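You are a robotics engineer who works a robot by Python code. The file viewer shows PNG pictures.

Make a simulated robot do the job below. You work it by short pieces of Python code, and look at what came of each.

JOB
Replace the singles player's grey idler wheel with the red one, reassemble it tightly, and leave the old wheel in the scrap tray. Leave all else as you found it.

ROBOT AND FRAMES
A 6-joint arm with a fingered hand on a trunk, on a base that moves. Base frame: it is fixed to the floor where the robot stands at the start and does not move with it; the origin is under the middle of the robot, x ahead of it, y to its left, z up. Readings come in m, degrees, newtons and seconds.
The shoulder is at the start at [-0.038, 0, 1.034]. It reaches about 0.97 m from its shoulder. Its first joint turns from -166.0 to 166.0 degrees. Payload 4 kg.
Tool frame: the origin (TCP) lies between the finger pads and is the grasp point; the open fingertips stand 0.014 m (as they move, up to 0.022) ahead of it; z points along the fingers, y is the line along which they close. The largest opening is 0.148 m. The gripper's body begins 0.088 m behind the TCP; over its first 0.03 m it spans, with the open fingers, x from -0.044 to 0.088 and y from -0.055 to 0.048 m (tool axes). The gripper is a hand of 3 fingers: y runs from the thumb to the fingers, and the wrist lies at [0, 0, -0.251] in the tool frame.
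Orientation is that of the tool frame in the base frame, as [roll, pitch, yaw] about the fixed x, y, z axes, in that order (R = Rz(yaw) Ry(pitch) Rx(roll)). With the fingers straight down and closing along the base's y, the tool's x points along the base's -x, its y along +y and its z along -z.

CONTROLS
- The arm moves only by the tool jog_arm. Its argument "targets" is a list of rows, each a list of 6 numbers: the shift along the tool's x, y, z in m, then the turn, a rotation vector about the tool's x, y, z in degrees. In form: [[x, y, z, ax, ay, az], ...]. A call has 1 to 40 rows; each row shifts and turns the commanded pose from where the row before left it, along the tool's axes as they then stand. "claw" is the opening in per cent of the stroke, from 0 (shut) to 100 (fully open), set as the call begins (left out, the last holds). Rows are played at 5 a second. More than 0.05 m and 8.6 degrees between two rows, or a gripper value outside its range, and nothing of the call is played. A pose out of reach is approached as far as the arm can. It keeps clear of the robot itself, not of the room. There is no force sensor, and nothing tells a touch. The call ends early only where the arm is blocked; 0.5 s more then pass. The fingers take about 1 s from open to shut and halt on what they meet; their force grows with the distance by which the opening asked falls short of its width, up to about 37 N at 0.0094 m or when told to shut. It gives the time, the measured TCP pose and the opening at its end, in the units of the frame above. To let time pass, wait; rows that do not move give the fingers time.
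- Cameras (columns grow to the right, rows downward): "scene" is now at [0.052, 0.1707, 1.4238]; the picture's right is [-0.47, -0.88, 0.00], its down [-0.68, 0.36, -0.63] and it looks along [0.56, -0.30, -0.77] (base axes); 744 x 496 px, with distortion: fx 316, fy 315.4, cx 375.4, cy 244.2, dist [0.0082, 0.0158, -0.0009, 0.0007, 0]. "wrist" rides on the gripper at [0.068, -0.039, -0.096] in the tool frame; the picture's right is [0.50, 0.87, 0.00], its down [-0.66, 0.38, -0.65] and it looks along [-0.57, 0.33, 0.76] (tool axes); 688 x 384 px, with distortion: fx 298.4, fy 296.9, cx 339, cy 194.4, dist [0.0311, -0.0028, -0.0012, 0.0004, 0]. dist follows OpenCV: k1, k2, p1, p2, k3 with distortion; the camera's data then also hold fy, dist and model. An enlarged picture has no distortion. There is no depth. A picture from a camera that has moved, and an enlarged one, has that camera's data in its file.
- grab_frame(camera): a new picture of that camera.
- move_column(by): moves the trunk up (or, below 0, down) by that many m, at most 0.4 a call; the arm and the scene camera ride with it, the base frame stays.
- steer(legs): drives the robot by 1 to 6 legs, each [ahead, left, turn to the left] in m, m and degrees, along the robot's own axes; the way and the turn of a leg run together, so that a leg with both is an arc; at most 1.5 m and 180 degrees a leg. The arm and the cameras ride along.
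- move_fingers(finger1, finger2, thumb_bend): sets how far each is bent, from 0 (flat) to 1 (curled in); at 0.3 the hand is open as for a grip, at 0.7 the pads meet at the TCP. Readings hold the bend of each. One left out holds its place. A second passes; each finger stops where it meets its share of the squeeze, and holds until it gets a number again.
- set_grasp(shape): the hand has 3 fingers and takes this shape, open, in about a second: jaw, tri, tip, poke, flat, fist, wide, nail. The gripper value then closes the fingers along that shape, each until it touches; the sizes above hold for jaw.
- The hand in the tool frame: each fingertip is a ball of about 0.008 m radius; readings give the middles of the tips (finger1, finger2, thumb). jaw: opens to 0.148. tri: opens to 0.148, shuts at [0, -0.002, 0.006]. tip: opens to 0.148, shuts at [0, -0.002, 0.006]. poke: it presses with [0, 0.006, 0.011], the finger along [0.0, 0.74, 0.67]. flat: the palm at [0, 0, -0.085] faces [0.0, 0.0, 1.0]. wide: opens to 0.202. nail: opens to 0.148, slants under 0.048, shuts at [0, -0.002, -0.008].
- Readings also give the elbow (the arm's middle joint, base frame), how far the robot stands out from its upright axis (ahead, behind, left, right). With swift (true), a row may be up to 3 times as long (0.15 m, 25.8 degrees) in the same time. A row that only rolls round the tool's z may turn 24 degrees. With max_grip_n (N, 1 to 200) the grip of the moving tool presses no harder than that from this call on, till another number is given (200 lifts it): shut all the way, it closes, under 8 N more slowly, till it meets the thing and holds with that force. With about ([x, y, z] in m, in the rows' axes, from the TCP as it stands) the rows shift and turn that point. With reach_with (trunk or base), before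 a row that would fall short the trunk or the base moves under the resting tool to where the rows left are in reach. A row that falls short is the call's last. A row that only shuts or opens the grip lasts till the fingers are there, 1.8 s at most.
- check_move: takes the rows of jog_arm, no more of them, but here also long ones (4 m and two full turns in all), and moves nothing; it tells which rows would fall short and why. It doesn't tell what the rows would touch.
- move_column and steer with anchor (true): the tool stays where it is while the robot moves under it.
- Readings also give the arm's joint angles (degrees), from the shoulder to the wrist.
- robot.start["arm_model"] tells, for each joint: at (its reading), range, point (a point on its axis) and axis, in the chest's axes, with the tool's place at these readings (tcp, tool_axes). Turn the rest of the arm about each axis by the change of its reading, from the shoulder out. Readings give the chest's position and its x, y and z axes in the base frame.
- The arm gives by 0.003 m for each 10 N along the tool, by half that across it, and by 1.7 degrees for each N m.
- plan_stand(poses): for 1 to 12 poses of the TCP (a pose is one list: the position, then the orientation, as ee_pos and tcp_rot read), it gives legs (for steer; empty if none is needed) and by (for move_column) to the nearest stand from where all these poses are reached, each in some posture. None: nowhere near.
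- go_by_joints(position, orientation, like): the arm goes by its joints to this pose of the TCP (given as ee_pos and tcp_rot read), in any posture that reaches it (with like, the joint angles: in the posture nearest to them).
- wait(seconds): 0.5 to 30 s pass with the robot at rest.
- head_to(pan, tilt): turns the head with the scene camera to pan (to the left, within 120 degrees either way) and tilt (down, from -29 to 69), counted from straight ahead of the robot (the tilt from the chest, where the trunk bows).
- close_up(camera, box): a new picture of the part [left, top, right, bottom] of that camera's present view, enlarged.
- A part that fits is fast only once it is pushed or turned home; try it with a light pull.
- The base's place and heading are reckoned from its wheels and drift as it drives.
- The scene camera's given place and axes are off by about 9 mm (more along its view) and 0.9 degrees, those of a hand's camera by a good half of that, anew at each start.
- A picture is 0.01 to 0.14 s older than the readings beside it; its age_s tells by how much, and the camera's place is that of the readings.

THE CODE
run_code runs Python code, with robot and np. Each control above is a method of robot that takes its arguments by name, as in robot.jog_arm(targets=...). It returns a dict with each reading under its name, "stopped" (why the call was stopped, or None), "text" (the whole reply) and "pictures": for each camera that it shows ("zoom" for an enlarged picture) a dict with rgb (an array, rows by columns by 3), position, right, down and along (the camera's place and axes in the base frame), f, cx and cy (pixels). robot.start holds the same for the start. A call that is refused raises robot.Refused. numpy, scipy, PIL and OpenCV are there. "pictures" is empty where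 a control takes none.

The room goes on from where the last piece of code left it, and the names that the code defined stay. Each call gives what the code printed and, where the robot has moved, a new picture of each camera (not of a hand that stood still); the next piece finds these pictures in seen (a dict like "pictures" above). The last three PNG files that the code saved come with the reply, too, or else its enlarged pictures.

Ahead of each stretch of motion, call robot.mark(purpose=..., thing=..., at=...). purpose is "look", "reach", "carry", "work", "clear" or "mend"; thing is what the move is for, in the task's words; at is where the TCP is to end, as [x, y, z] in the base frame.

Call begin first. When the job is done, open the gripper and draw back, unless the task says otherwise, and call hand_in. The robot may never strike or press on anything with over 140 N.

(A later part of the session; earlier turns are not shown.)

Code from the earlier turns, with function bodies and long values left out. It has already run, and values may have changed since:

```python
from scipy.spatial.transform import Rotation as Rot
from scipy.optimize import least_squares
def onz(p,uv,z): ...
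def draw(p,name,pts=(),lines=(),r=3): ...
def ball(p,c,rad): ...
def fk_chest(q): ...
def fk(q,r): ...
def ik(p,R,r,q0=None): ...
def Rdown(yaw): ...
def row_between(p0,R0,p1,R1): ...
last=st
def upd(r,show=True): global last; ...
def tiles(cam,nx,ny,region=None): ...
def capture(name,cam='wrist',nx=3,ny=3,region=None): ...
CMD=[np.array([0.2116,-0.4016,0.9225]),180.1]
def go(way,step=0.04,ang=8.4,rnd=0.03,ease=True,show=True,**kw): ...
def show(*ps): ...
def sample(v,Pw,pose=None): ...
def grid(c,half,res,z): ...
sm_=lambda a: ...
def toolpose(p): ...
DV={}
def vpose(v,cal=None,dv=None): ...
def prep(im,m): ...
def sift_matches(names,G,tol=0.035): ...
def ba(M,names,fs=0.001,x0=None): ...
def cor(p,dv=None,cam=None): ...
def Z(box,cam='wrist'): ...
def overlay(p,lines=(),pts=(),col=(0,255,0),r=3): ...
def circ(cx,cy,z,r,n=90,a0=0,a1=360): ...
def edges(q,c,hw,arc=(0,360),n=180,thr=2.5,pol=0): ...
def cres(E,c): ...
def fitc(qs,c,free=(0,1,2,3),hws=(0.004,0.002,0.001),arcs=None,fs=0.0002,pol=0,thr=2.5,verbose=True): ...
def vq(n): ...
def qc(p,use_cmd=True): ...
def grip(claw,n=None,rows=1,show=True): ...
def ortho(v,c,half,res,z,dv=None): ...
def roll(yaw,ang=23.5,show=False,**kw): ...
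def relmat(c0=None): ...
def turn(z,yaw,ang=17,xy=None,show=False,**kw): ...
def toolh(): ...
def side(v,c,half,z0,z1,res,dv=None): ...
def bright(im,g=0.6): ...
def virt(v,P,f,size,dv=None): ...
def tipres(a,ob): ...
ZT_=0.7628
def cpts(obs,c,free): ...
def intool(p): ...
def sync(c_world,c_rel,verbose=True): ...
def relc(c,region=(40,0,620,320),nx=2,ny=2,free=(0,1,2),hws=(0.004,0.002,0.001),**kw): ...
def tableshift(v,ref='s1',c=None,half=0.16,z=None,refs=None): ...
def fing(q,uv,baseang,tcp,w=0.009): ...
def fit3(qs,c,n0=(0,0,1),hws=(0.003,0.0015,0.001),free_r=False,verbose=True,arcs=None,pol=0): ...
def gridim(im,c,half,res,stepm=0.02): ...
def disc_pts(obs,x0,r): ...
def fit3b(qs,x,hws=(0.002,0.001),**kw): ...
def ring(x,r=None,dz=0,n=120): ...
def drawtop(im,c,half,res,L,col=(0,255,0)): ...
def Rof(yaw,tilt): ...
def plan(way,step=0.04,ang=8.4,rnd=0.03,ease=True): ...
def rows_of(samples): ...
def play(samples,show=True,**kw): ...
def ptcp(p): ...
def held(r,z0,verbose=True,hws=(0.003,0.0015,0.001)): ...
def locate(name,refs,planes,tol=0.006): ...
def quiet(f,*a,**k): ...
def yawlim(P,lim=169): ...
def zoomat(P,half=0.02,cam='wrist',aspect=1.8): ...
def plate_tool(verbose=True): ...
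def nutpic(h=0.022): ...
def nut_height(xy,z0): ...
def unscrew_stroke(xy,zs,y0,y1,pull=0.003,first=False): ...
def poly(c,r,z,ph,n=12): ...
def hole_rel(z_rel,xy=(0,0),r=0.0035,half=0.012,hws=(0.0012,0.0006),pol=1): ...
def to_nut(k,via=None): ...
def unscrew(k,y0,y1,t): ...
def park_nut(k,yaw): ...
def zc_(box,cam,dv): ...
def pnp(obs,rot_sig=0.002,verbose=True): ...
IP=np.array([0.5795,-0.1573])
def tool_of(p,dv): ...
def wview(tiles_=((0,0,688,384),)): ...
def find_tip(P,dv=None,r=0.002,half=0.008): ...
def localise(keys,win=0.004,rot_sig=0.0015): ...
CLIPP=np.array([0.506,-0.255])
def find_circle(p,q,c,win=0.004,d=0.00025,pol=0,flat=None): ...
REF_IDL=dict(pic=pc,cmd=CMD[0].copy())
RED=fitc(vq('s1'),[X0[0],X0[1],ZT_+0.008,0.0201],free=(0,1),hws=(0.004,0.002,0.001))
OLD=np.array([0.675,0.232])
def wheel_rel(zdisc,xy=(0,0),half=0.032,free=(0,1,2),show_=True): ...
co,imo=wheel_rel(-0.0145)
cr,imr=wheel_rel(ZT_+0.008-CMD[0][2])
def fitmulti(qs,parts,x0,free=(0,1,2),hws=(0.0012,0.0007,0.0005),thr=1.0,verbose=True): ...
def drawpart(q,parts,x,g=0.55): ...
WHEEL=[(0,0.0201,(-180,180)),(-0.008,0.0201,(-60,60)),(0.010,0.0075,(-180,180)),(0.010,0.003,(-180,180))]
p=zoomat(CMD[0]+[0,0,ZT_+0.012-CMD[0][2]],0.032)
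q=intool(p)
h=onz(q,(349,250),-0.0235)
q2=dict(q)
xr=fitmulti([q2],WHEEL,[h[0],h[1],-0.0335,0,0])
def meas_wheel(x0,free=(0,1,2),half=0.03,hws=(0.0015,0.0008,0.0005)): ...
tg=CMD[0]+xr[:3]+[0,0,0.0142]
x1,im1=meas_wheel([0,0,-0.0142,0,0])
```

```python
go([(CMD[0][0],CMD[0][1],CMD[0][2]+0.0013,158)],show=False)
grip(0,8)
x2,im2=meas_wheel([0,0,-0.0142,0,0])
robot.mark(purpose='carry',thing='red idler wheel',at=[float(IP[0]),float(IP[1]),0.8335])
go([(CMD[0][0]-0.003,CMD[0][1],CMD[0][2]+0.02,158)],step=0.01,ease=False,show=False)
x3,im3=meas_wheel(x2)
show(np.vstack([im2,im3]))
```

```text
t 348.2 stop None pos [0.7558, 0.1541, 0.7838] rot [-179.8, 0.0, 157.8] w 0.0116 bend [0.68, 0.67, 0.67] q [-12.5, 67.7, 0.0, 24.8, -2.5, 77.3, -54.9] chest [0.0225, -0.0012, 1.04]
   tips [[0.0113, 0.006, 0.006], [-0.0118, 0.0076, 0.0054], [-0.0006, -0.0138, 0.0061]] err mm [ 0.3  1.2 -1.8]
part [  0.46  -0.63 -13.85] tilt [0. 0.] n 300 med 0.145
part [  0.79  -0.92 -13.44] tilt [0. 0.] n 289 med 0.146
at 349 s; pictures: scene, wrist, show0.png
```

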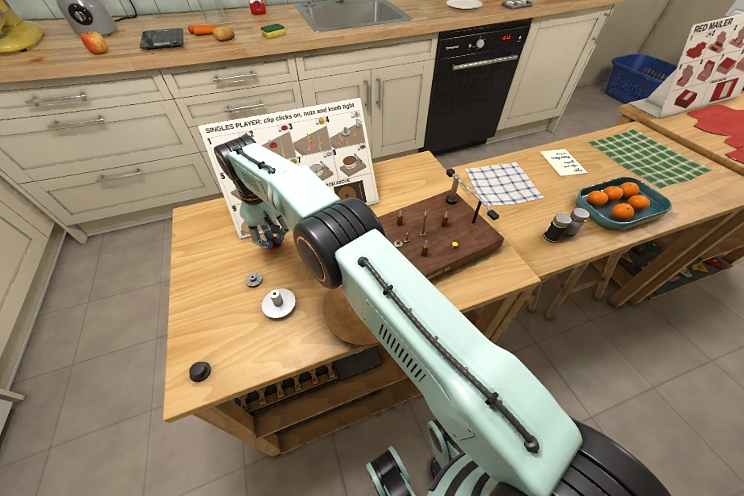

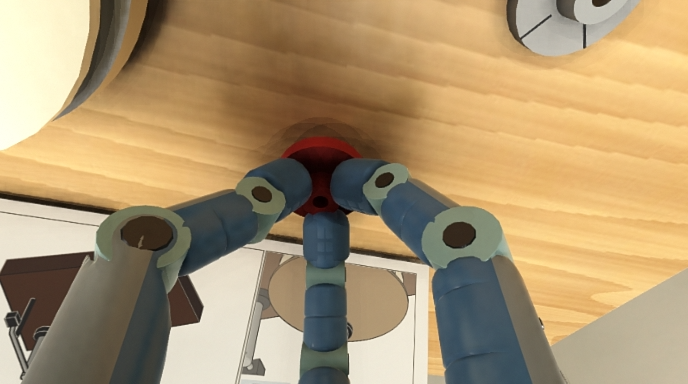

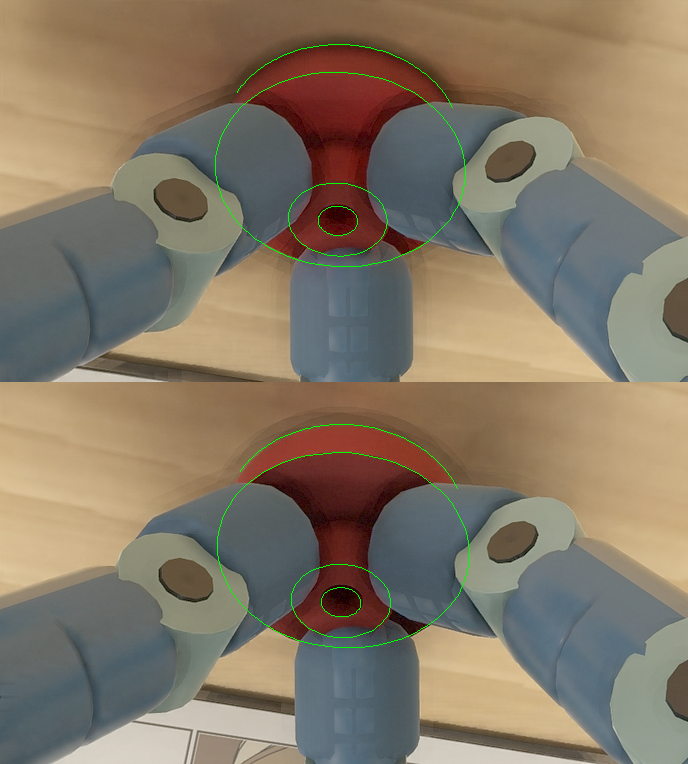

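```python
go([(0.715,0.135,0.875,158),(0.585,-0.125,0.90,158),(IP[0],IP[1],0.893,158),(IP[0],IP[1],0.868,158)],step=0.04,rnd=0.03)
PIN=[0.5793,-0.1328,0.8233,0.0032]
t,dv,im=localise(['s0','s2',PIN])
x4,im4=meas_wheel(x3)
# the old wheel in its reference picture
q=intool(REF_IDL['w']); q2=dict(q); q2['rgb']=bright(q['rgb'],0.55); xo=fitmulti([q2],WHEEL,[0,0,-0.0146,0,0]); print('old wheel axis',(REF_IDL['t']+xo[:3])*1000,'red',(t+x4[:3])*1000)
show(im,np.vstack([im4,drawpart(q,WHEEL,xo)]),zoomat([*IP,0.835],0.04,'scene'))
```

```text
t 352.3 stop None pos [0.5799, -0.1561, 0.8664] rot [179.9, 0.1, 157.9] w 0.0122 bend [0.68, 0.67, 0.66] q [17.4, 27.4, 0.0, 92.1, 4.3, 50.5, -87.7] chest [0.0225, -0.0012, 1.04]
   err mm [ 0.4  1.2 -1.6] rot err [ 0.06 -0.13 -0.1 ]
pnp [-1.36 -0.89  0.48 -0.76 -0.15 -0.29] res [ 0.2 -0.1 -0.   0.1 -0.4 -0. ]
tool [ 578.32 -157.55  867.58] - cmd [-1.18 -0.25 -0.42]
part [  1.15  -1.13 -13.36] tilt [0. 0.] n 286 med 0.113
part [  1.06  -0.12 -14.07] tilt [0. 0.] n 258 med 0.128
old wheel axis [ 580.2881 -157.6823  857.1645] red [ 579.4645 -158.6881  854.2176]
at 352 s; pictures: scene, wrist, show0.png, show1.png, show2.png
```

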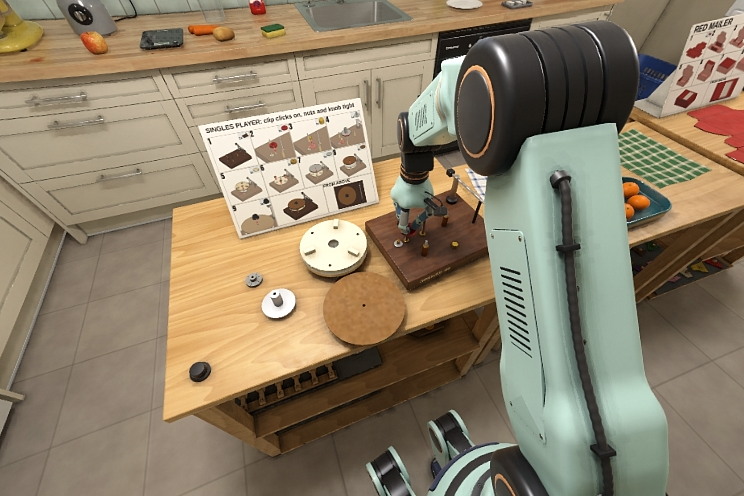

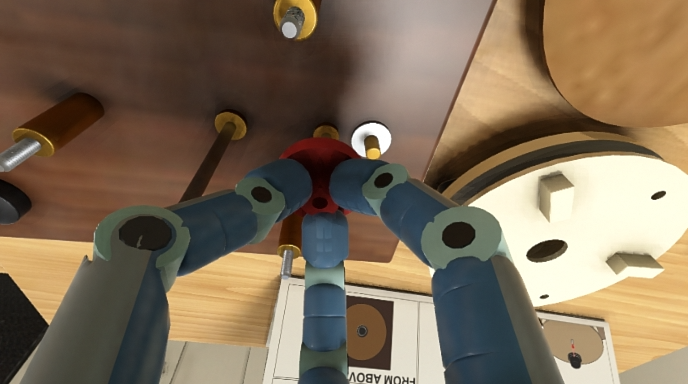

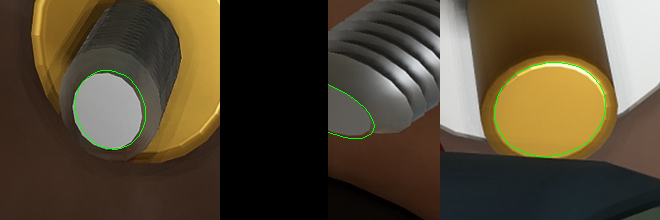

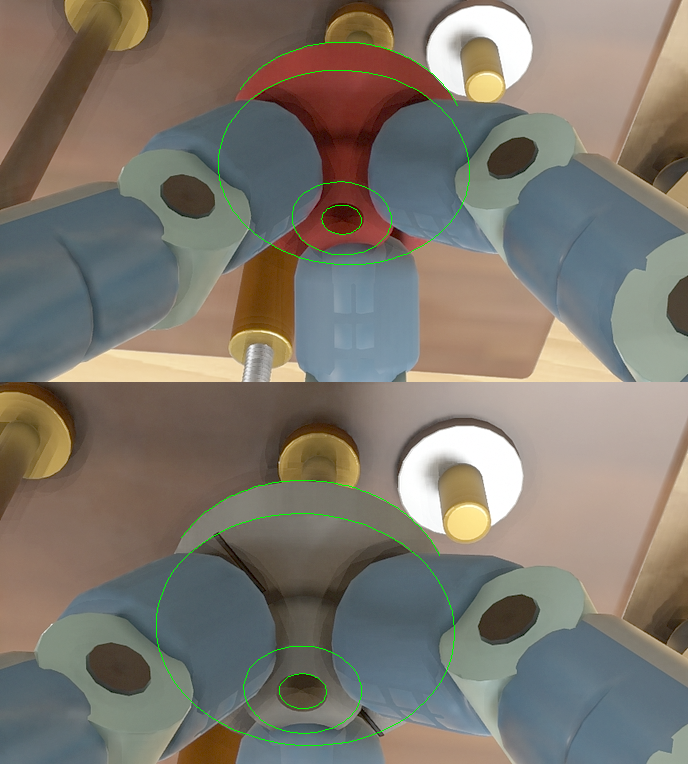

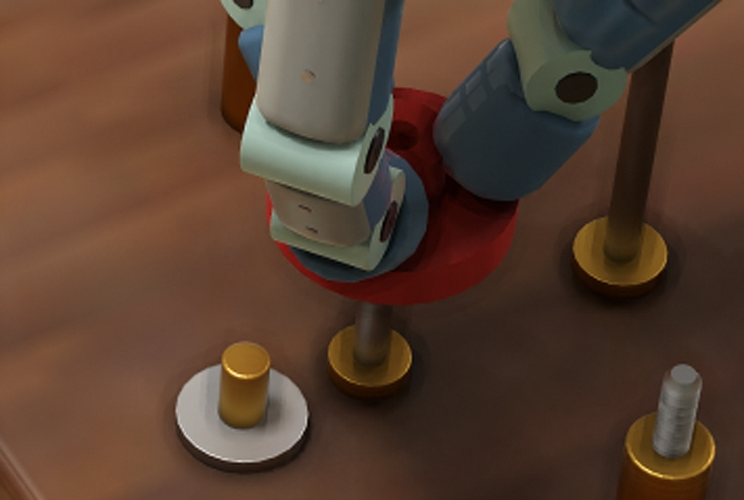

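```python
d=np.r_[IP-(t+x4[:3])[:2],-0.0055]
go([(*(CMD[0]+d),158)],step=0.003,show=False)
t,dv,im=localise(['s0',PIN,'s1'])
x4,im4=meas_wheel(x4); print('red',(t+x4[:3])*1000)
show(im,im4)
```

```text
pnp [-0.58 -0.89  0.11  4.7  -8.76 -6.84] res [ 0.5 -5.3 -5.8 16.   5.1 -6.2]
tool [ 578.9  -156.36  862.46] - cmd [-0.64 -0.44 -0.04]
part [  1.3   -1.19 -13.55] tilt [0. 0.] n 281 med 0.121
red [ 580.1969 -157.5489  848.9133]
at 353 s; pictures: scene, wrist, show0.png, show1.png
```

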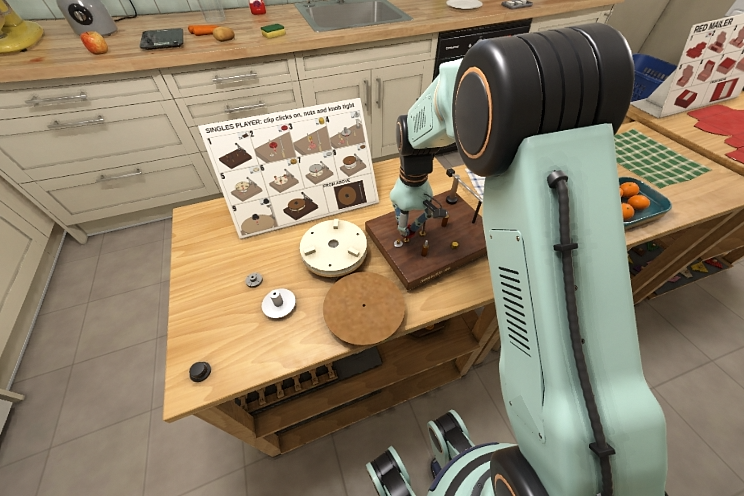

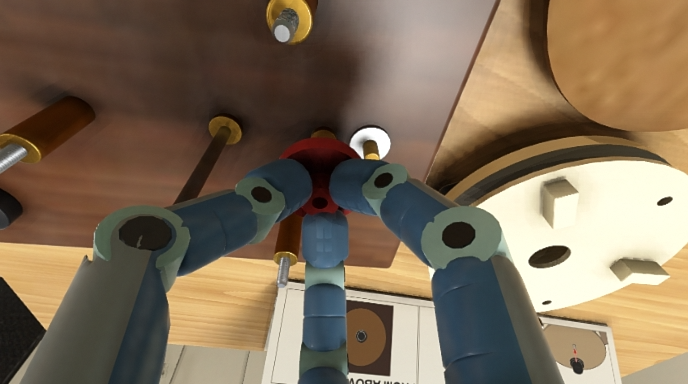

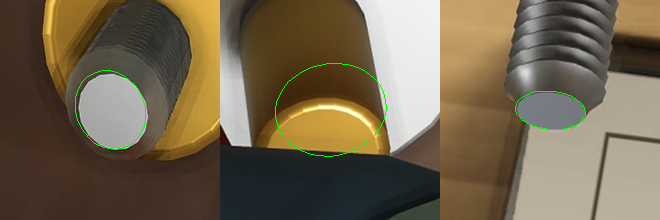

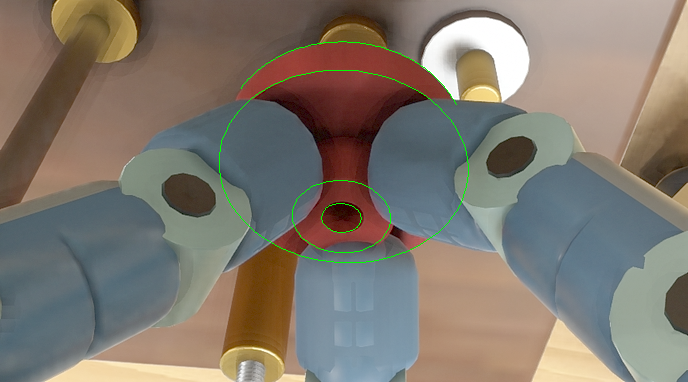

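```python
t,dv,im=localise(['s0','s1']); e=IP-(t+x4[:3])[:2]; print('error mm',e*1000)
if np.linalg.norm(e)<0.0009:
    go([(*(CMD[0]+np.r_[e,-0.003]),158),(*(CMD[0]+np.r_[e,-0.014]),158)],step=0.0025,rnd=0)
    t,dv,im=localise(['s0','s1']); x5,im5=meas_wheel(x4); print('red',(t+x5[:3])*1000,last['fingertips'])
    show(im,im5,zoomat([*IP,0.835],0.04,'scene'))
```

```text
pnp [-0.29 -0.49  0.79 -0.01 -0.46 -3.18] res [ 0.5 -0.  -1.1  0. ]
tool [ 578.46 -156.06  862.44] - cmd [-1.07 -0.14 -0.06]
error mm [-0.2625 -0.0511]
t 354.8 stop None pos [0.5794, -0.1549, 0.8474] rot [179.9, 0.1, 157.9] w 0.0122 bend [0.68, 0.67, 0.66] q [17.2, 29.0, 0.0, 92.8, 4.3, 48.1, -87.6] chest [0.0225, -0.0012, 1.04]
   err mm [ 0.1  1.1 -1.1] rot err [ 0.06 -0.13 -0.1 ]
pnp [-0.95 -1.1   0.26 -0.02 -0.44 -2.81] res [ 0.4 -0.  -0.9  0. ]
tool [ 578.64 -156.14  848.76] - cmd [-0.63 -0.18  0.26]
part [  0.94  -1.15 -13.4 ] tilt [0. 0.] n 278 med 0.105
red [ 579.5783 -157.2943  835.3593] [[0.0114, 0.0061, 0.0065], [-0.0118, 0.0076, 0.0054], [0.0002, -0.0142, 0.0056]]
at 355 s; pictures: scene, wrist, show0.png, show1.png, show2.png
```

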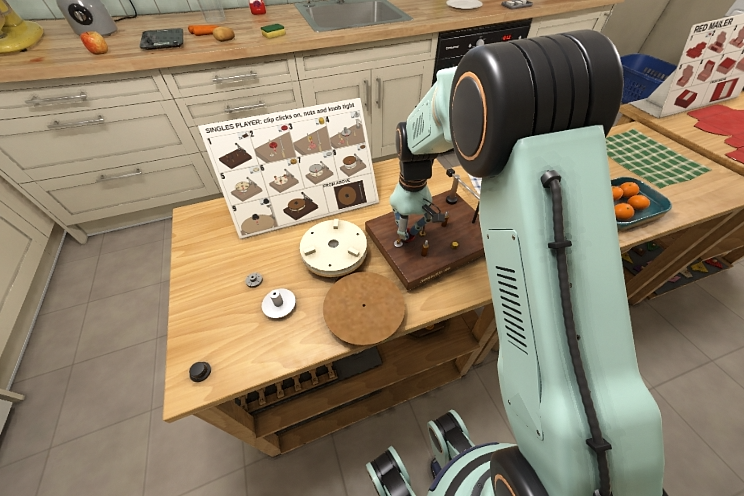

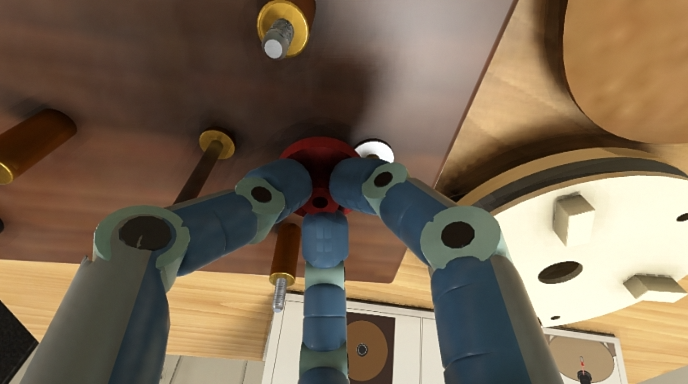

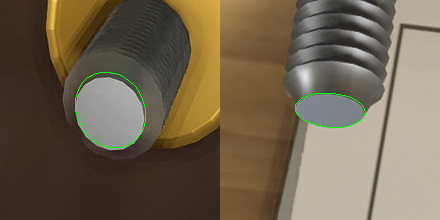

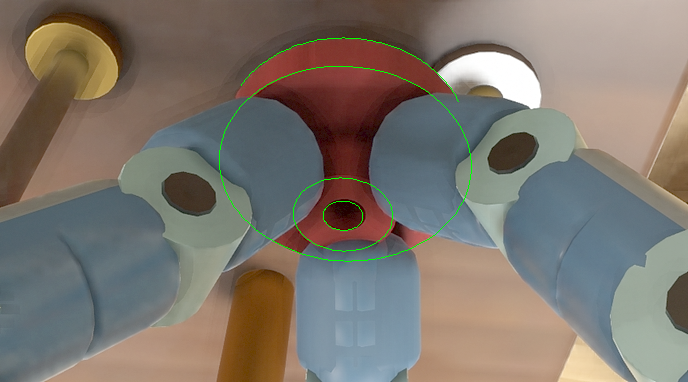

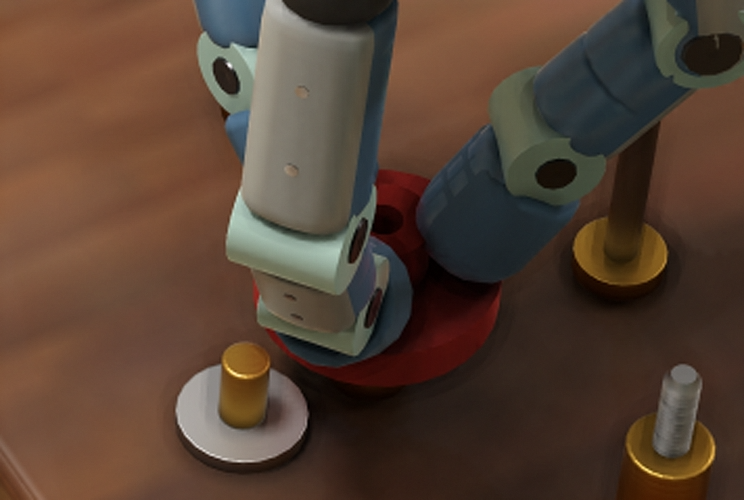

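```python
go([(*(CMD[0]+[0,0,-0.0162]),158)],step=0.003)
t,dv,im=localise(['s0','s1']); x5,im5=meas_wheel(x5); print('red',(t+x5[:3])*1000,last['fingertips'])
robot.mark(purpose='clear',thing='red idler wheel',at=[float(IP[0]),float(IP[1]),0.90])
grip(20)
t,dv,im=localise(['s0','s1']); x6,im6=meas_wheel(x5); print('red',(t+x6[:3])*1000)
show(np.vstack([im5,im6]),zoomat([*IP,0.825],0.04,'scene'))
```

```text
t 356.9 stop None pos [0.579, -0.1548, 0.8321] rot [179.9, 0.1, 157.9] w 0.0125 bend [0.68, 0.67, 0.66] q [17.1, 30.4, 0.0, 93.2, 4.4, 46.3, -87.7] chest [0.0223, -0.0012, 1.04]
   err mm [-0.3  1.2 -0.2] rot err [ 0.06 -0.13 -0.1 ]
pnp [-0.91 -0.64 -0.08 -0.01 -0.2  -1.03] res [ 0.1 -0.  -0.3  0. ]
tool [ 578.25 -156.14  833.27] - cmd [-1.02 -0.18  0.97]
part [  1.54  -1.3  -13.75] tilt [0. 0.] n 265 med 0.139
red [ 579.7899 -157.4426  819.5236] [[0.0092, 0.0056, 0.0061], [-0.0118, 0.0076, 0.0054], [0.0, -0.0141, 0.0042]]
t 358.2 stop None pos [0.5792, -0.1556, 0.8315] rot [179.9, 0.2, 157.9] w 0.032 bend [0.61, 0.63, 0.61] q [17.1, 30.4, 0.0, 93.3, 4.4, 46.1, -87.7] chest [0.0224, -0.0012, 1.04]
   tips [[0.0208, 0.0119, 0.0061], [-0.0188, 0.0112, 0.0054], [-0.0004, -0.023, 0.0046]] err mm [-0.1  0.4 -0.8]
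pnp [-0.5   0.26  0.97  0.   -0.24 -0.96] res [ 0.1 -0.  -0.3  0. ]
tool [ 578.22 -156.14  832.38] - cmd [-1.05 -0.17  0.08]
part [  1.98  -1.23 -13.3 ] tilt [0. 0.] n 273 med 0.12
red [ 580.1983 -157.3698  819.0739]
at 358 s; pictures: scene, wrist, show0.png, show1.png
```

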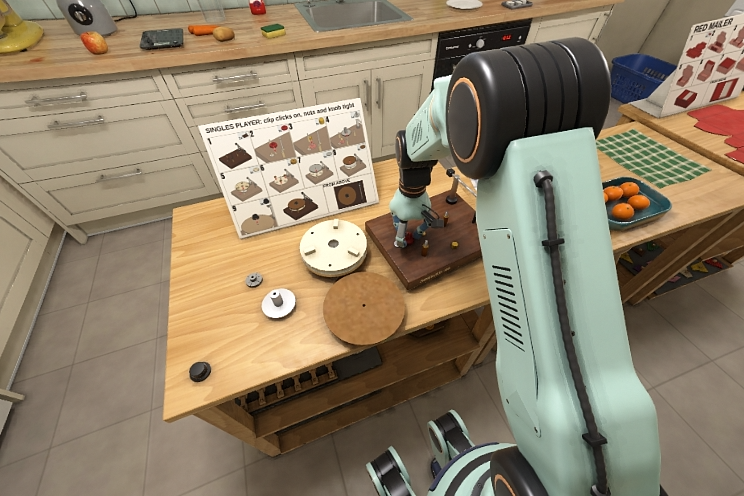

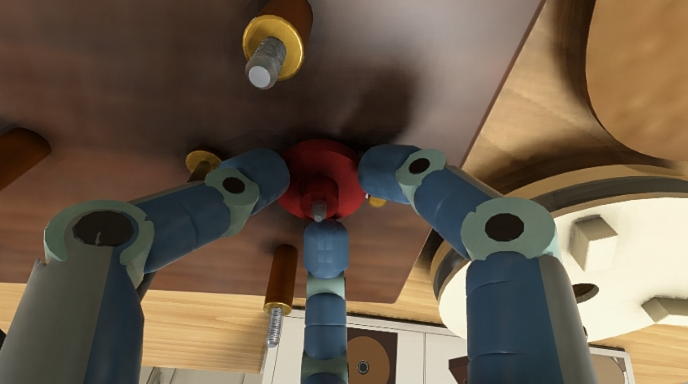

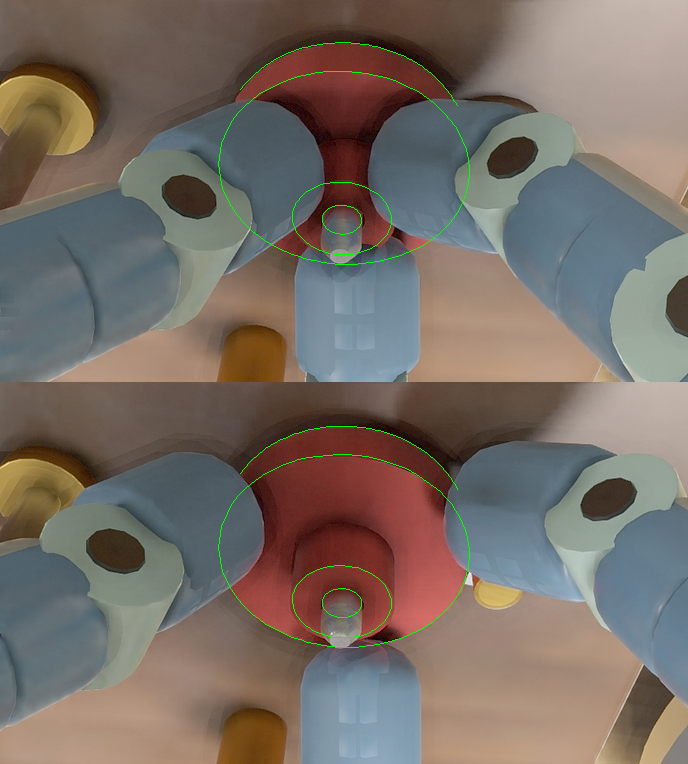

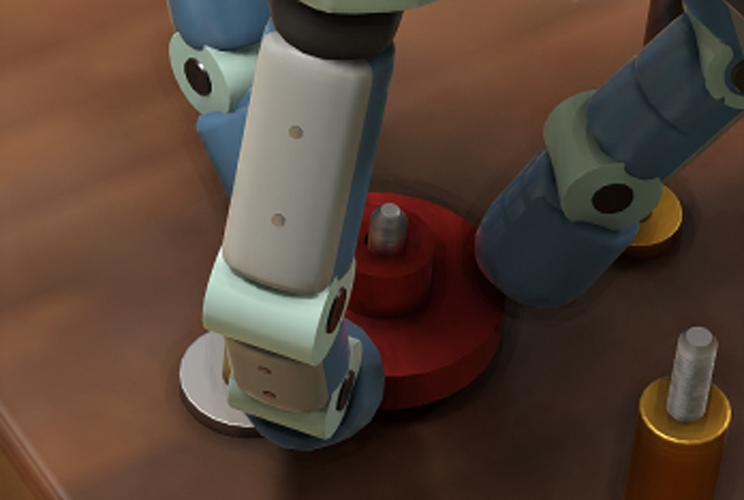

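```python
robot.mark(purpose='reach',thing='clip',at=[0.506,-0.255,0.8212])
CMD[0][:2]=0.5*(CMD[0][:2]+t[:2])
go([(CMD[0][0],CMD[0][1],0.862,158)],step=0.012,ease=False,show=False)
go([(IP[0]-0.002,IP[1],0.92,156),(CLIPP[0],CLIPP[1]+0.003,0.92,120),(*CLIPP,0.842,120)],step=0.03,rnd=0.02)
CLIP=[(0,0.0063,(-180,180)),(-0.0012,0.0075,(100,260)),(-0.0115,0.0075,(-70,70))]
t,dv,im=localise(['s0','s2'])
p=zoomat([*CLIPP,0.815],0.018); q=cor(p,dv); ps_=zoomat([*CLIPP,0.815],0.025,'scene')
show(im,bright(p['rgb']),ps_)
```

```text
t 361.7 stop None pos [0.5068, -0.254, 0.84] rot [-179.9, 0.1, 120.1] w 0.031 bend [0.62, 0.62, 0.61] q [30.3, 27.0, 0.0, 99.9, 7.5, 44.2, -65.1] chest [0.0226, -0.0013, 1.04]
   err mm [ 0.8  1.  -2. ] rot err [-0.14  0.04  0.1 ]
pnp [-0.5   0.54  1.96  0.36  0.17 -0.35] res [ 0.1  0.1 -0.1 -0.1]
tool [ 505.65 -253.89  842.8 ] - cmd [-0.35  1.11  0.8 ]
at 362 s; pictures: scene, wrist, show0.png, show1.png, show2.png
```

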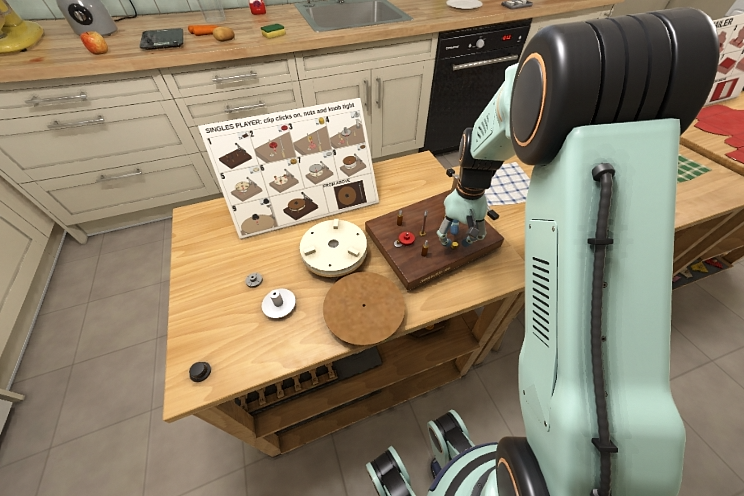

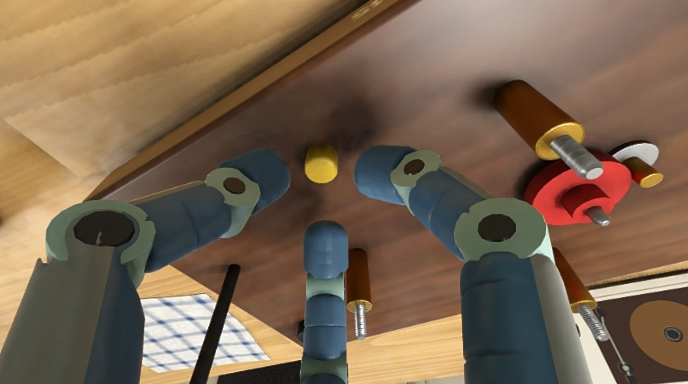

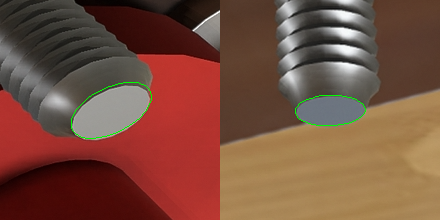

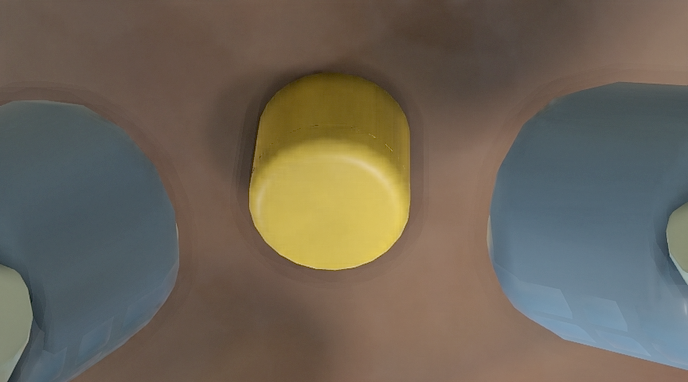

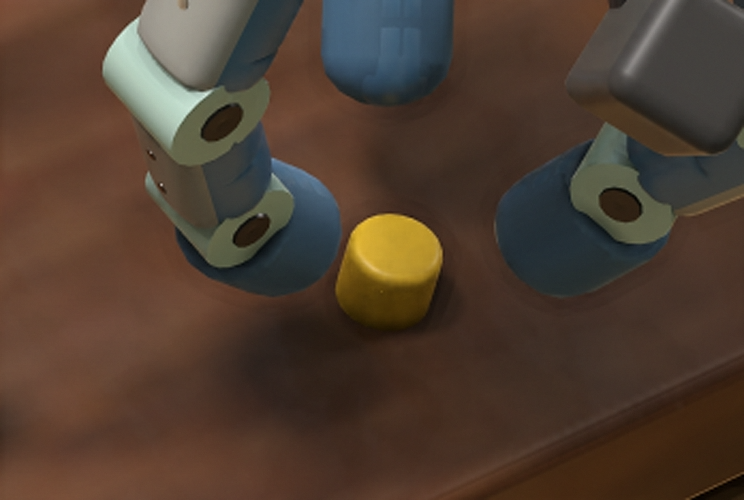

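```python
CLIP=[(-0.0011,0.00725,(105,255)),(-0.0112,0.00735,(-70,70))]
X=onz(q,(329,204),0.819); q2=dict(q); q2['rgb']=bright(q['rgb'],0.6)
xc=fitmulti([q2],CLIP,[X[0],X[1],0.819,0,0],free=(0,1)); imc=drawpart(q,CLIP,xc)
xc2=fitmulti([q2,cor(ps_,DV['s7'],'scene')],CLIP,xc,free=(0,1,2))
CMD[0]=t.copy()
go([(xc[0],xc[1],0.833,120),(xc[0],xc[1],0.8214,120)],step=0.007,rnd=0.003)
def meas_clip(x0,free=(0,1,2)):
    p=zoomat(CMD[0]+np.array(x0[:3])+[0,0,-0.004],0.018); q=intool(p); q2=dict(q); q2['rgb']=bright(q['rgb'],0.6)
    x=fitmulti([q2],CLIP,x0,free=free,hws=(0.0015,0.0008,0.0005)); return x,drawpart(q,CLIP,x)
t,dv,im=localise(['s0']+[[*IP,0.819,0.0201]])
xa,ima=meas_clip([xc[0]-t[0],xc[1]-t[1],0.819-t[2],0,0],free=(0,1)); print(last['fingertips'])
show(np.vstack([imc,ima]),im)
```

```text
part [ 504.3  -254.83  819.  ] tilt [0. 0.] n 70 med 0.057
part [ 502.53 -253.46  822.86] tilt [0. 0.] n 172 med 0.125
t 363.2 stop None pos [0.5054, -0.2542, 0.8201] rot [-180.0, 0.1, 120.0] w 0.0309 bend [0.62, 0.62, 0.61] q [30.3, 29.1, 0.0, 100.3, 8.0, 41.7, -65.8] chest [0.0223, -0.001, 1.04]
   err mm [ 1.1  0.6 -1.3] rot err [-0.09 -0.05  0.  ]
pnp [-4.17 -1.96  3.22 -0.44  4.62  1.02] res [ 0.2  1.2 -0.4 -2.1]
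tool [ 500.89 -256.49  824.08] - cmd [-3.41 -1.66  2.68]
part [ 2.56  0.43 -5.08] tilt [0. 0.] n 50 med 0.179
[[0.0203, 0.0124, 0.0061], [-0.0202, 0.0109, 0.0062], [-0.0004, -0.023, 0.0046]]
at 363 s; pictures: scene, wrist, show0.png, show1.png
```

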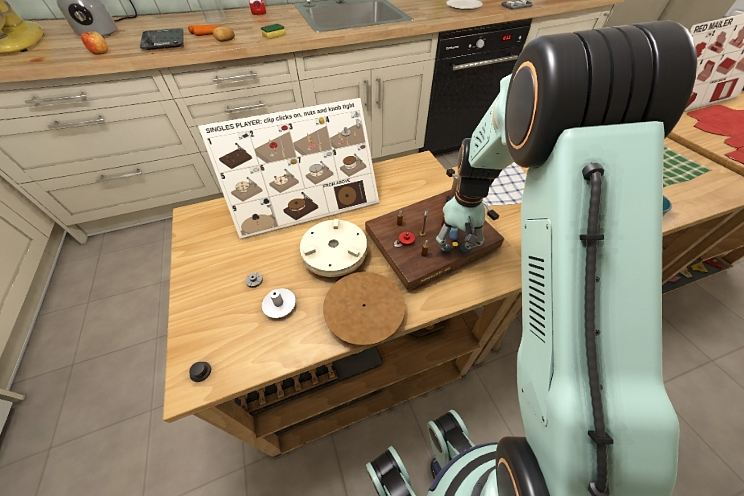

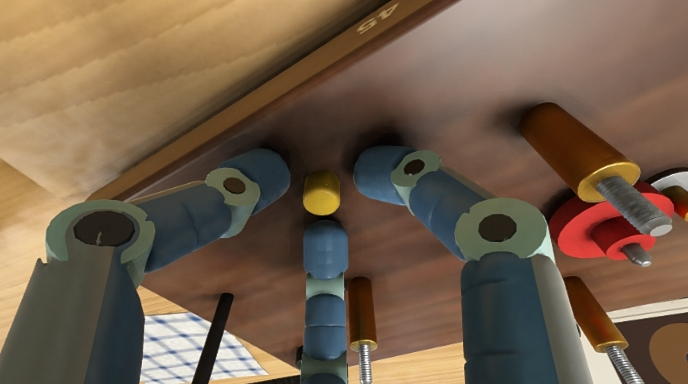

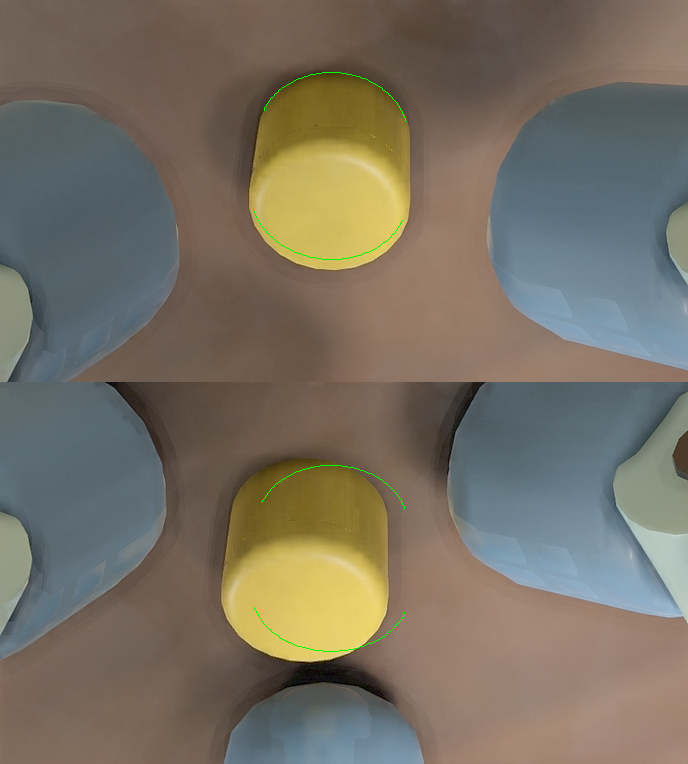

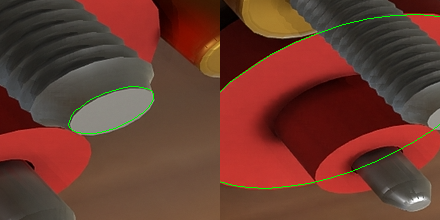

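```python
CLIP=[(-0.0011,0.00725,(105,255)),(-0.0125,0.00735,(-70,70))]
xa,ima=meas_clip([0,0,-0.001,0,0])
robot.mark(purpose='carry',thing='clip',at=[float(IP[0]),float(IP[1]),0.843])
grip(0,15)
CLIPH=[(-0.0011,0.00725,(110,250)),(-0.0125,0.00735,(-14,14))]
pg=nutpic(0.018)
go([(CMD[0][0],CMD[0][1],0.845,120)],step=0.012,ease=False,show=False)
go([(CMD[0][0],CMD[0][1]+0.003,0.918,120),(IP[0]-0.002,IP[1]+0.002,0.918,120),(*IP,0.862,120)],step=0.03,rnd=0.02)
t,dv,im=localise(['s0','s1','sp'])
ph=nutpic(0.018); ps_=zoomat([*IP,0.845],0.03,'scene')
show(np.vstack([np.hstack([ima,bright(pg['rgb'])]),np.hstack([bright(ph['rgb']),bright(zoomat([*IP,0.84],0.018)['rgb'])])]),ps_,im)
```

```text
part [-1.35  0.3  -0.52] tilt [0. 0.] n 98 med 0.027
t 364.1 stop None pos [0.5048, -0.2556, 0.821] rot [-180.0, 0.1, 120.0] w 0.0077 bend [0.66, 0.66, 0.68] q [30.3, 29.0, 0.0, 100.3, 7.9, 41.8, -65.7] chest [0.0222, -0.001, 1.04]
   tips [[0.0123, 0.0068, 0.0067], [-0.0123, 0.0067, 0.0063], [0.0003, -0.0143, 0.0076]] err mm [ 0.5 -0.8 -0.4]
t 367.4 stop None pos [0.5805, -0.1569, 0.8593] rot [-179.9, 0.1, 120.0] w 0.0108 bend [0.68, 0.69, 0.67] q [17.3, 28.2, 0.0, 92.0, 3.9, 49.7, -49.5] chest [0.0226, -0.0013, 1.04]
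   err mm [ 1.   0.4 -2.7] rot err [-0.14  0.04 -0.  ]
pnp [-1.77  0.01  0.07  0.58 -1.71  1.31] res [-1.9 -0.5 -1.4  4.   3.4 -2.1]
tool [ 579.07 -157.56  860.25] - cmd [-0.43 -0.26 -1.75]
at 367 s; pictures: scene, wrist, show0.png, show1.png, show2.png
```

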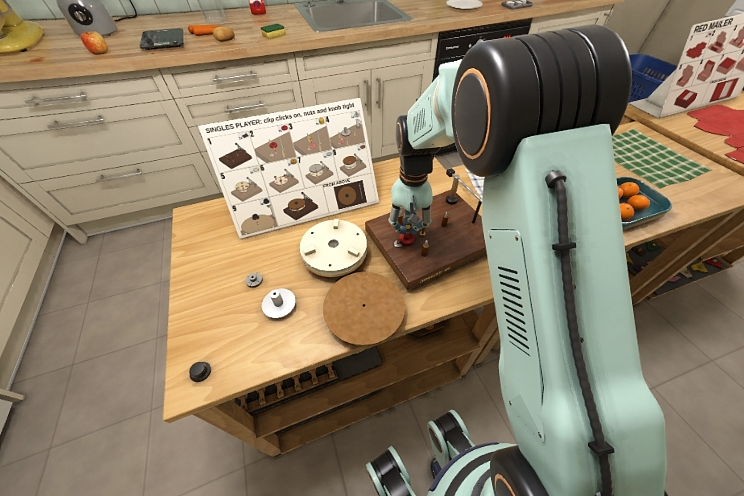

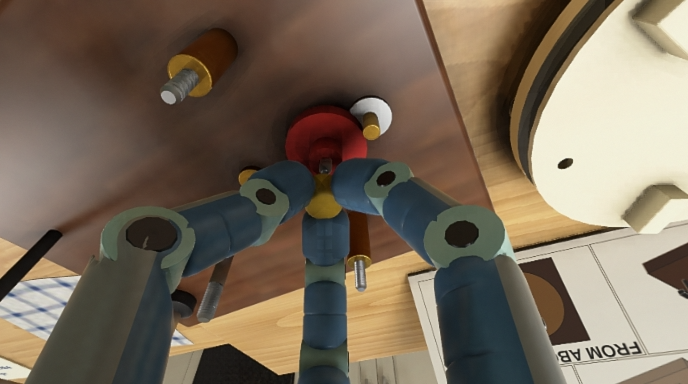

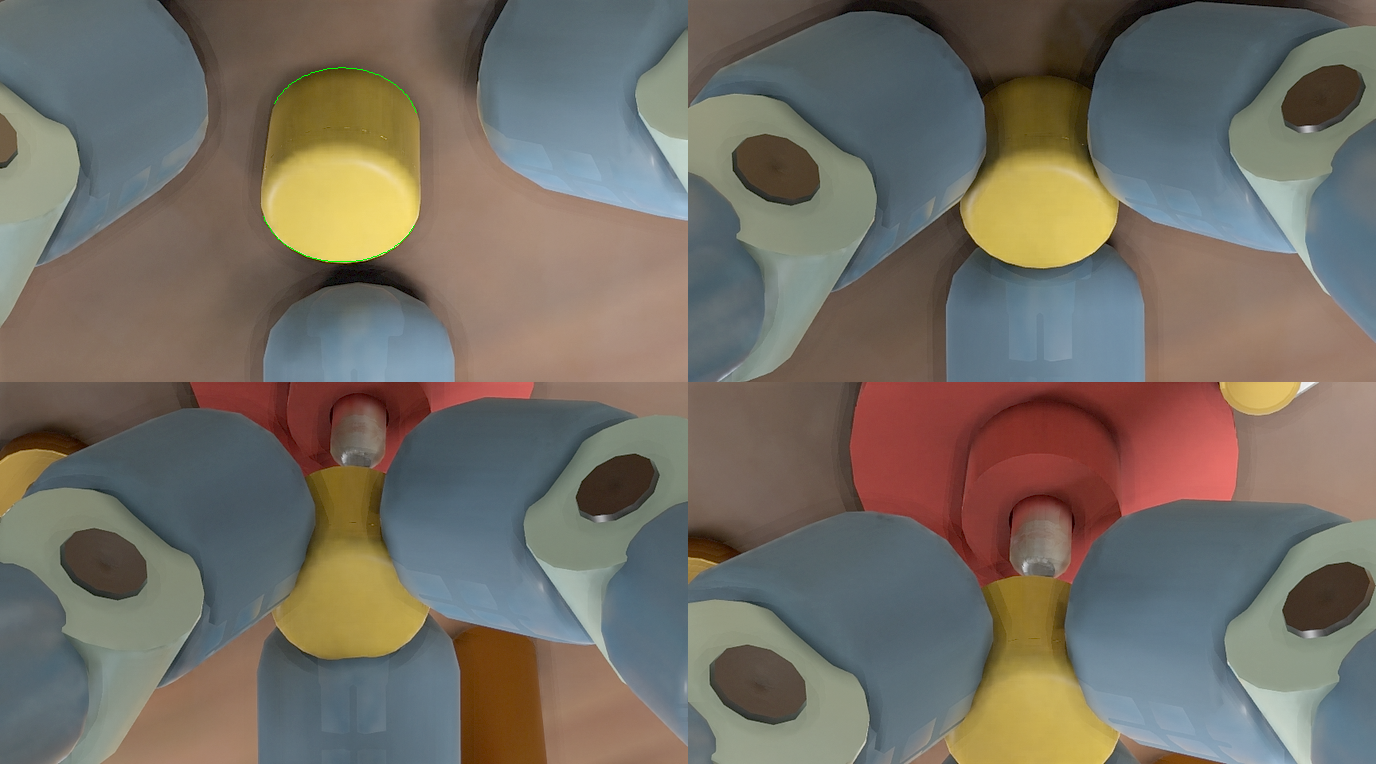

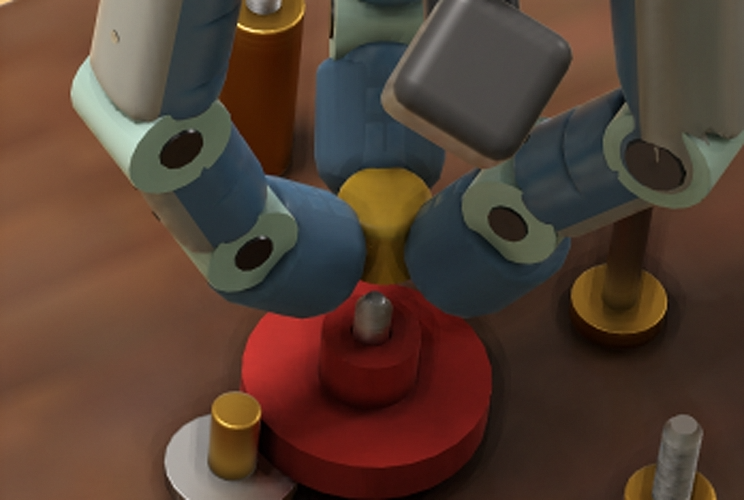

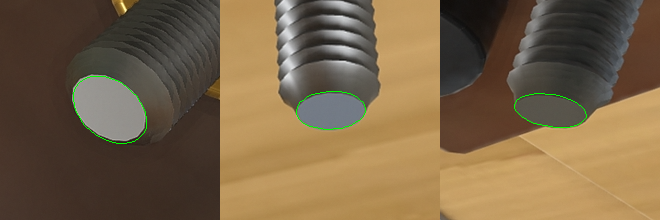

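```python
CLIPH=[(-0.0011,0.00725,(115,245)),(-0.0125,0.00735,(-22,22))]
q=intool(ph); q2=dict(q); q2['rgb']=bright(q['rgb'],0.6)
for z in (-0.0015,-0.0005,0.0005): xh=fitmulti([q2],CLIPH,[0,0,z,0,0],free=(0,1),hws=(0.002,0.001,0.0005))
xh=fitmulti([q2],CLIPH,[0,0,-0.0005,0,0],free=(0,1,2),hws=(0.002,0.001,0.0005))
Tp=np.array(last['fingertips']); print(Tp,Rdown(120)@Tp.mean(0)*1000)
pw=zoomat([*IP,0.825],0.026); qw=intool(pw); qw2=dict(qw); qw2['rgb']=bright(qw['rgb'],0.55)
xw=fitmulti([qw2],WHEEL,[IP[0]-t[0],IP[1]-t[1],0.819-t[2],0,0]); print('post by tips',(np.r_[IP,0.819]-t)*1000)
show(np.vstack([drawpart(q,CLIPH,xh),drawpart(qw,WHEEL,xw)]))
```

```text
part [ 1.77 -0.95 -1.5 ] tilt [0. 0.] n 46 med 0.059
part [ 0.83 -0.29 -0.5 ] tilt [0. 0.] n 57 med 0.107
part [-0.04  0.3   0.5 ] tilt [0. 0.] n 59 med 0.074
part [-0.42  0.55  1.  ] tilt [0. 0.] n 59 med 0.049
[[ 0.011   0.0061  0.0058]
 [-0.0092  0.0052  0.0046]
 [-0.0006 -0.0117  0.0046]] [-0.3155  0.2797 -5.    ]
part [  0.92  -0.27 -43.05] tilt [0. 0.] n 298 med 0.108
post by tips [  0.4297   0.2556 -41.2478]
at 367 s; pictures: show0.png
```

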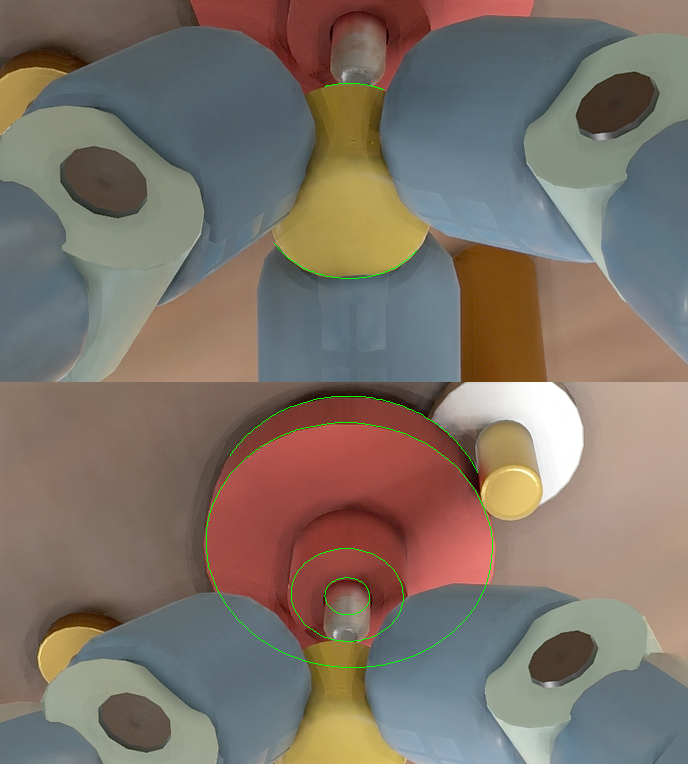

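```python
robot.mark(purpose='work',thing='clip',at=[float(IP[0]),float(IP[1]),0.8413])
CMD[0][2]=0.861
go([(CMD[0][0]+0.0007,CMD[0][1]-0.0003,0.855,120),(CMD[0][0]+0.0007,CMD[0][1]-0.0003,0.8462,120)],step=0.0025,rnd=0)
t,dv,im=localise(['s0','s1','sp'])
ph2=nutpic(0.018); q=intool(ph2); q2=dict(q); q2['rgb']=bright(q['rgb'],0.6); xh2=fitmulti([q2],CLIPH,xh,hws=(0.002,0.001,0.0005)); print((t+xh2[:3])*1000)
show(drawpart(q,CLIPH,xh2),zoomat([*IP,0.835],0.03,'scene'))
```

```text
t 369.0 stop None pos [0.5798, -0.1575, 0.8446] rot [-179.9, 0.1, 120.0] w 0.0109 bend [0.68, 0.69, 0.67] q [17.2, 29.5, 0.0, 92.3, 4.0, 48.1, -49.6] chest [0.0225, -0.0011, 1.04]
   err mm [-0.4  0.1 -1.6] rot err [-0.14  0.04 -0.  ]
pnp [-0.62 -0.54  0.23  1.94 -4.19 -0.11] res [-0.9 -0.3 -0.4  3.8  1.4 -2.1]
tool [ 580.09 -157.82  846.44] - cmd [-0.11 -0.22  0.24]
part [-0.84  0.54  1.49] tilt [0. 0.] n 59 med 0.029
[ 579.2461 -157.2802  847.9286]
at 369 s; pictures: scene, wrist, show0.png, show1.png
```

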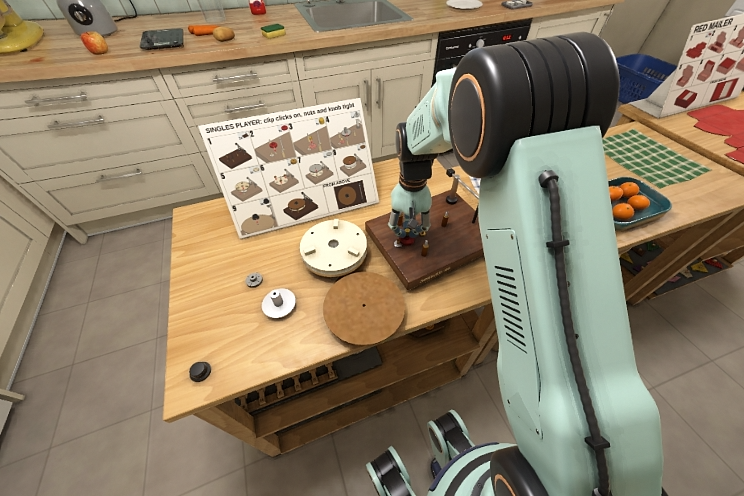

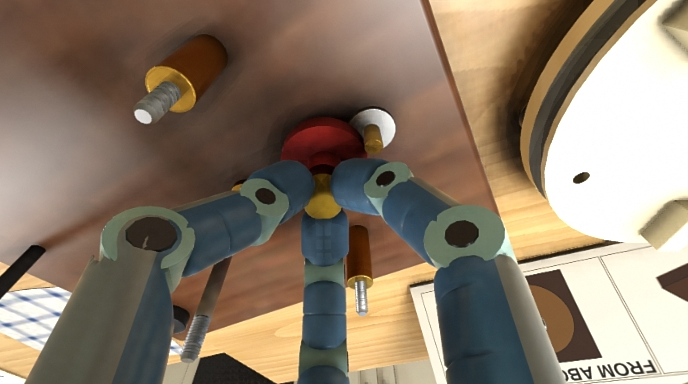

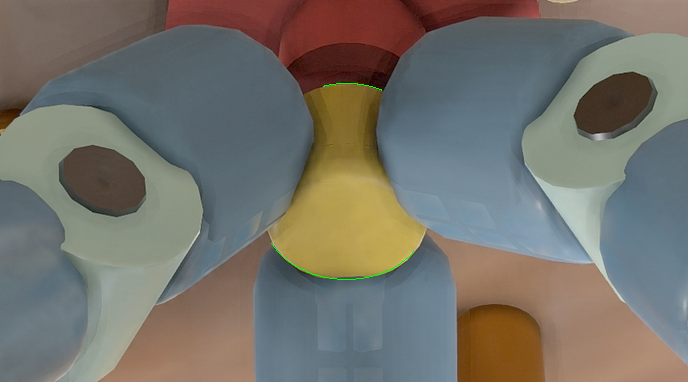

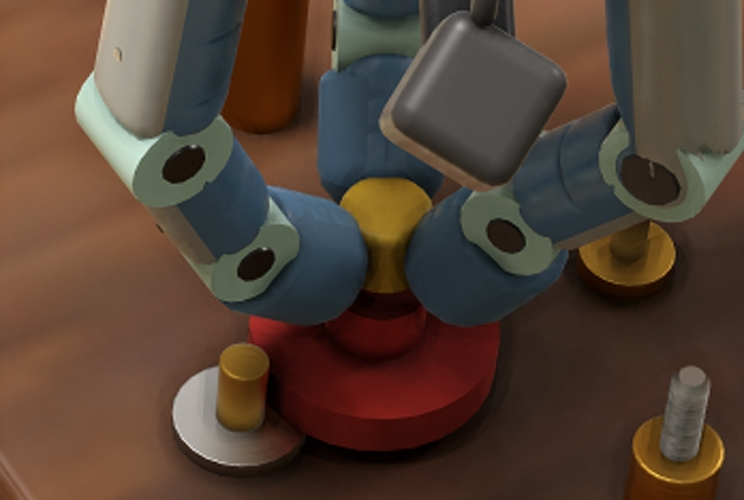

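```python
go([(CMD[0][0],CMD[0][1],0.8352,120)],step=0.0018,max_grip_n=30); print(last['fingertips'])
t,dv,im=localise(['s0','s1','sp'],win=0.006)
ph3=zoomat([*IP,0.836],0.018); q=intool(ph3); q2=dict(q); q2['rgb']=bright(q['rgb'],0.6); xh3=fitmulti([q2],CLIPH,xh2,hws=(0.003,0.001,0.0005)); print((t+xh3[:3])*1000)
show(drawpart(q,CLIPH,xh3),zoomat([*IP,0.835],0.03,'scene'),im)
```

```text
t 371.3 stop None pos [0.5813, -0.1567, 0.8377] rot [180.0, 0.2, 120.0] w 0.012 bend [0.69, 0.7, 0.67] q [17.2, 30.2, 0.0, 92.4, 4.1, 47.2, -49.6] chest [0.0233, 0.0004, 1.0401]
   err mm [1.1 0.9 2.5] rot err [-0.17 -0.1  -0.  ]
[[0.0103, 0.0049, 0.0054], [-0.0084, 0.006, 0.0045], [0.0001, -0.0126, 0.0048]]
pnp [ -0.19   2.62   0.82  -5.7    1.08 -10.6 ] res [ 4.5 -0.2 -0.4 -7.9 -5.6  5.6]
tool [ 580.07 -157.27  840.08] - cmd [-0.13  0.33  4.88]
part [-1.37  0.72  3.98] tilt [0. 0.] n 57 med 0.026
[ 578.7016 -156.5542  844.0529]
at 371 s; pictures: scene, wrist, show0.png, show1.png, show2.png
```

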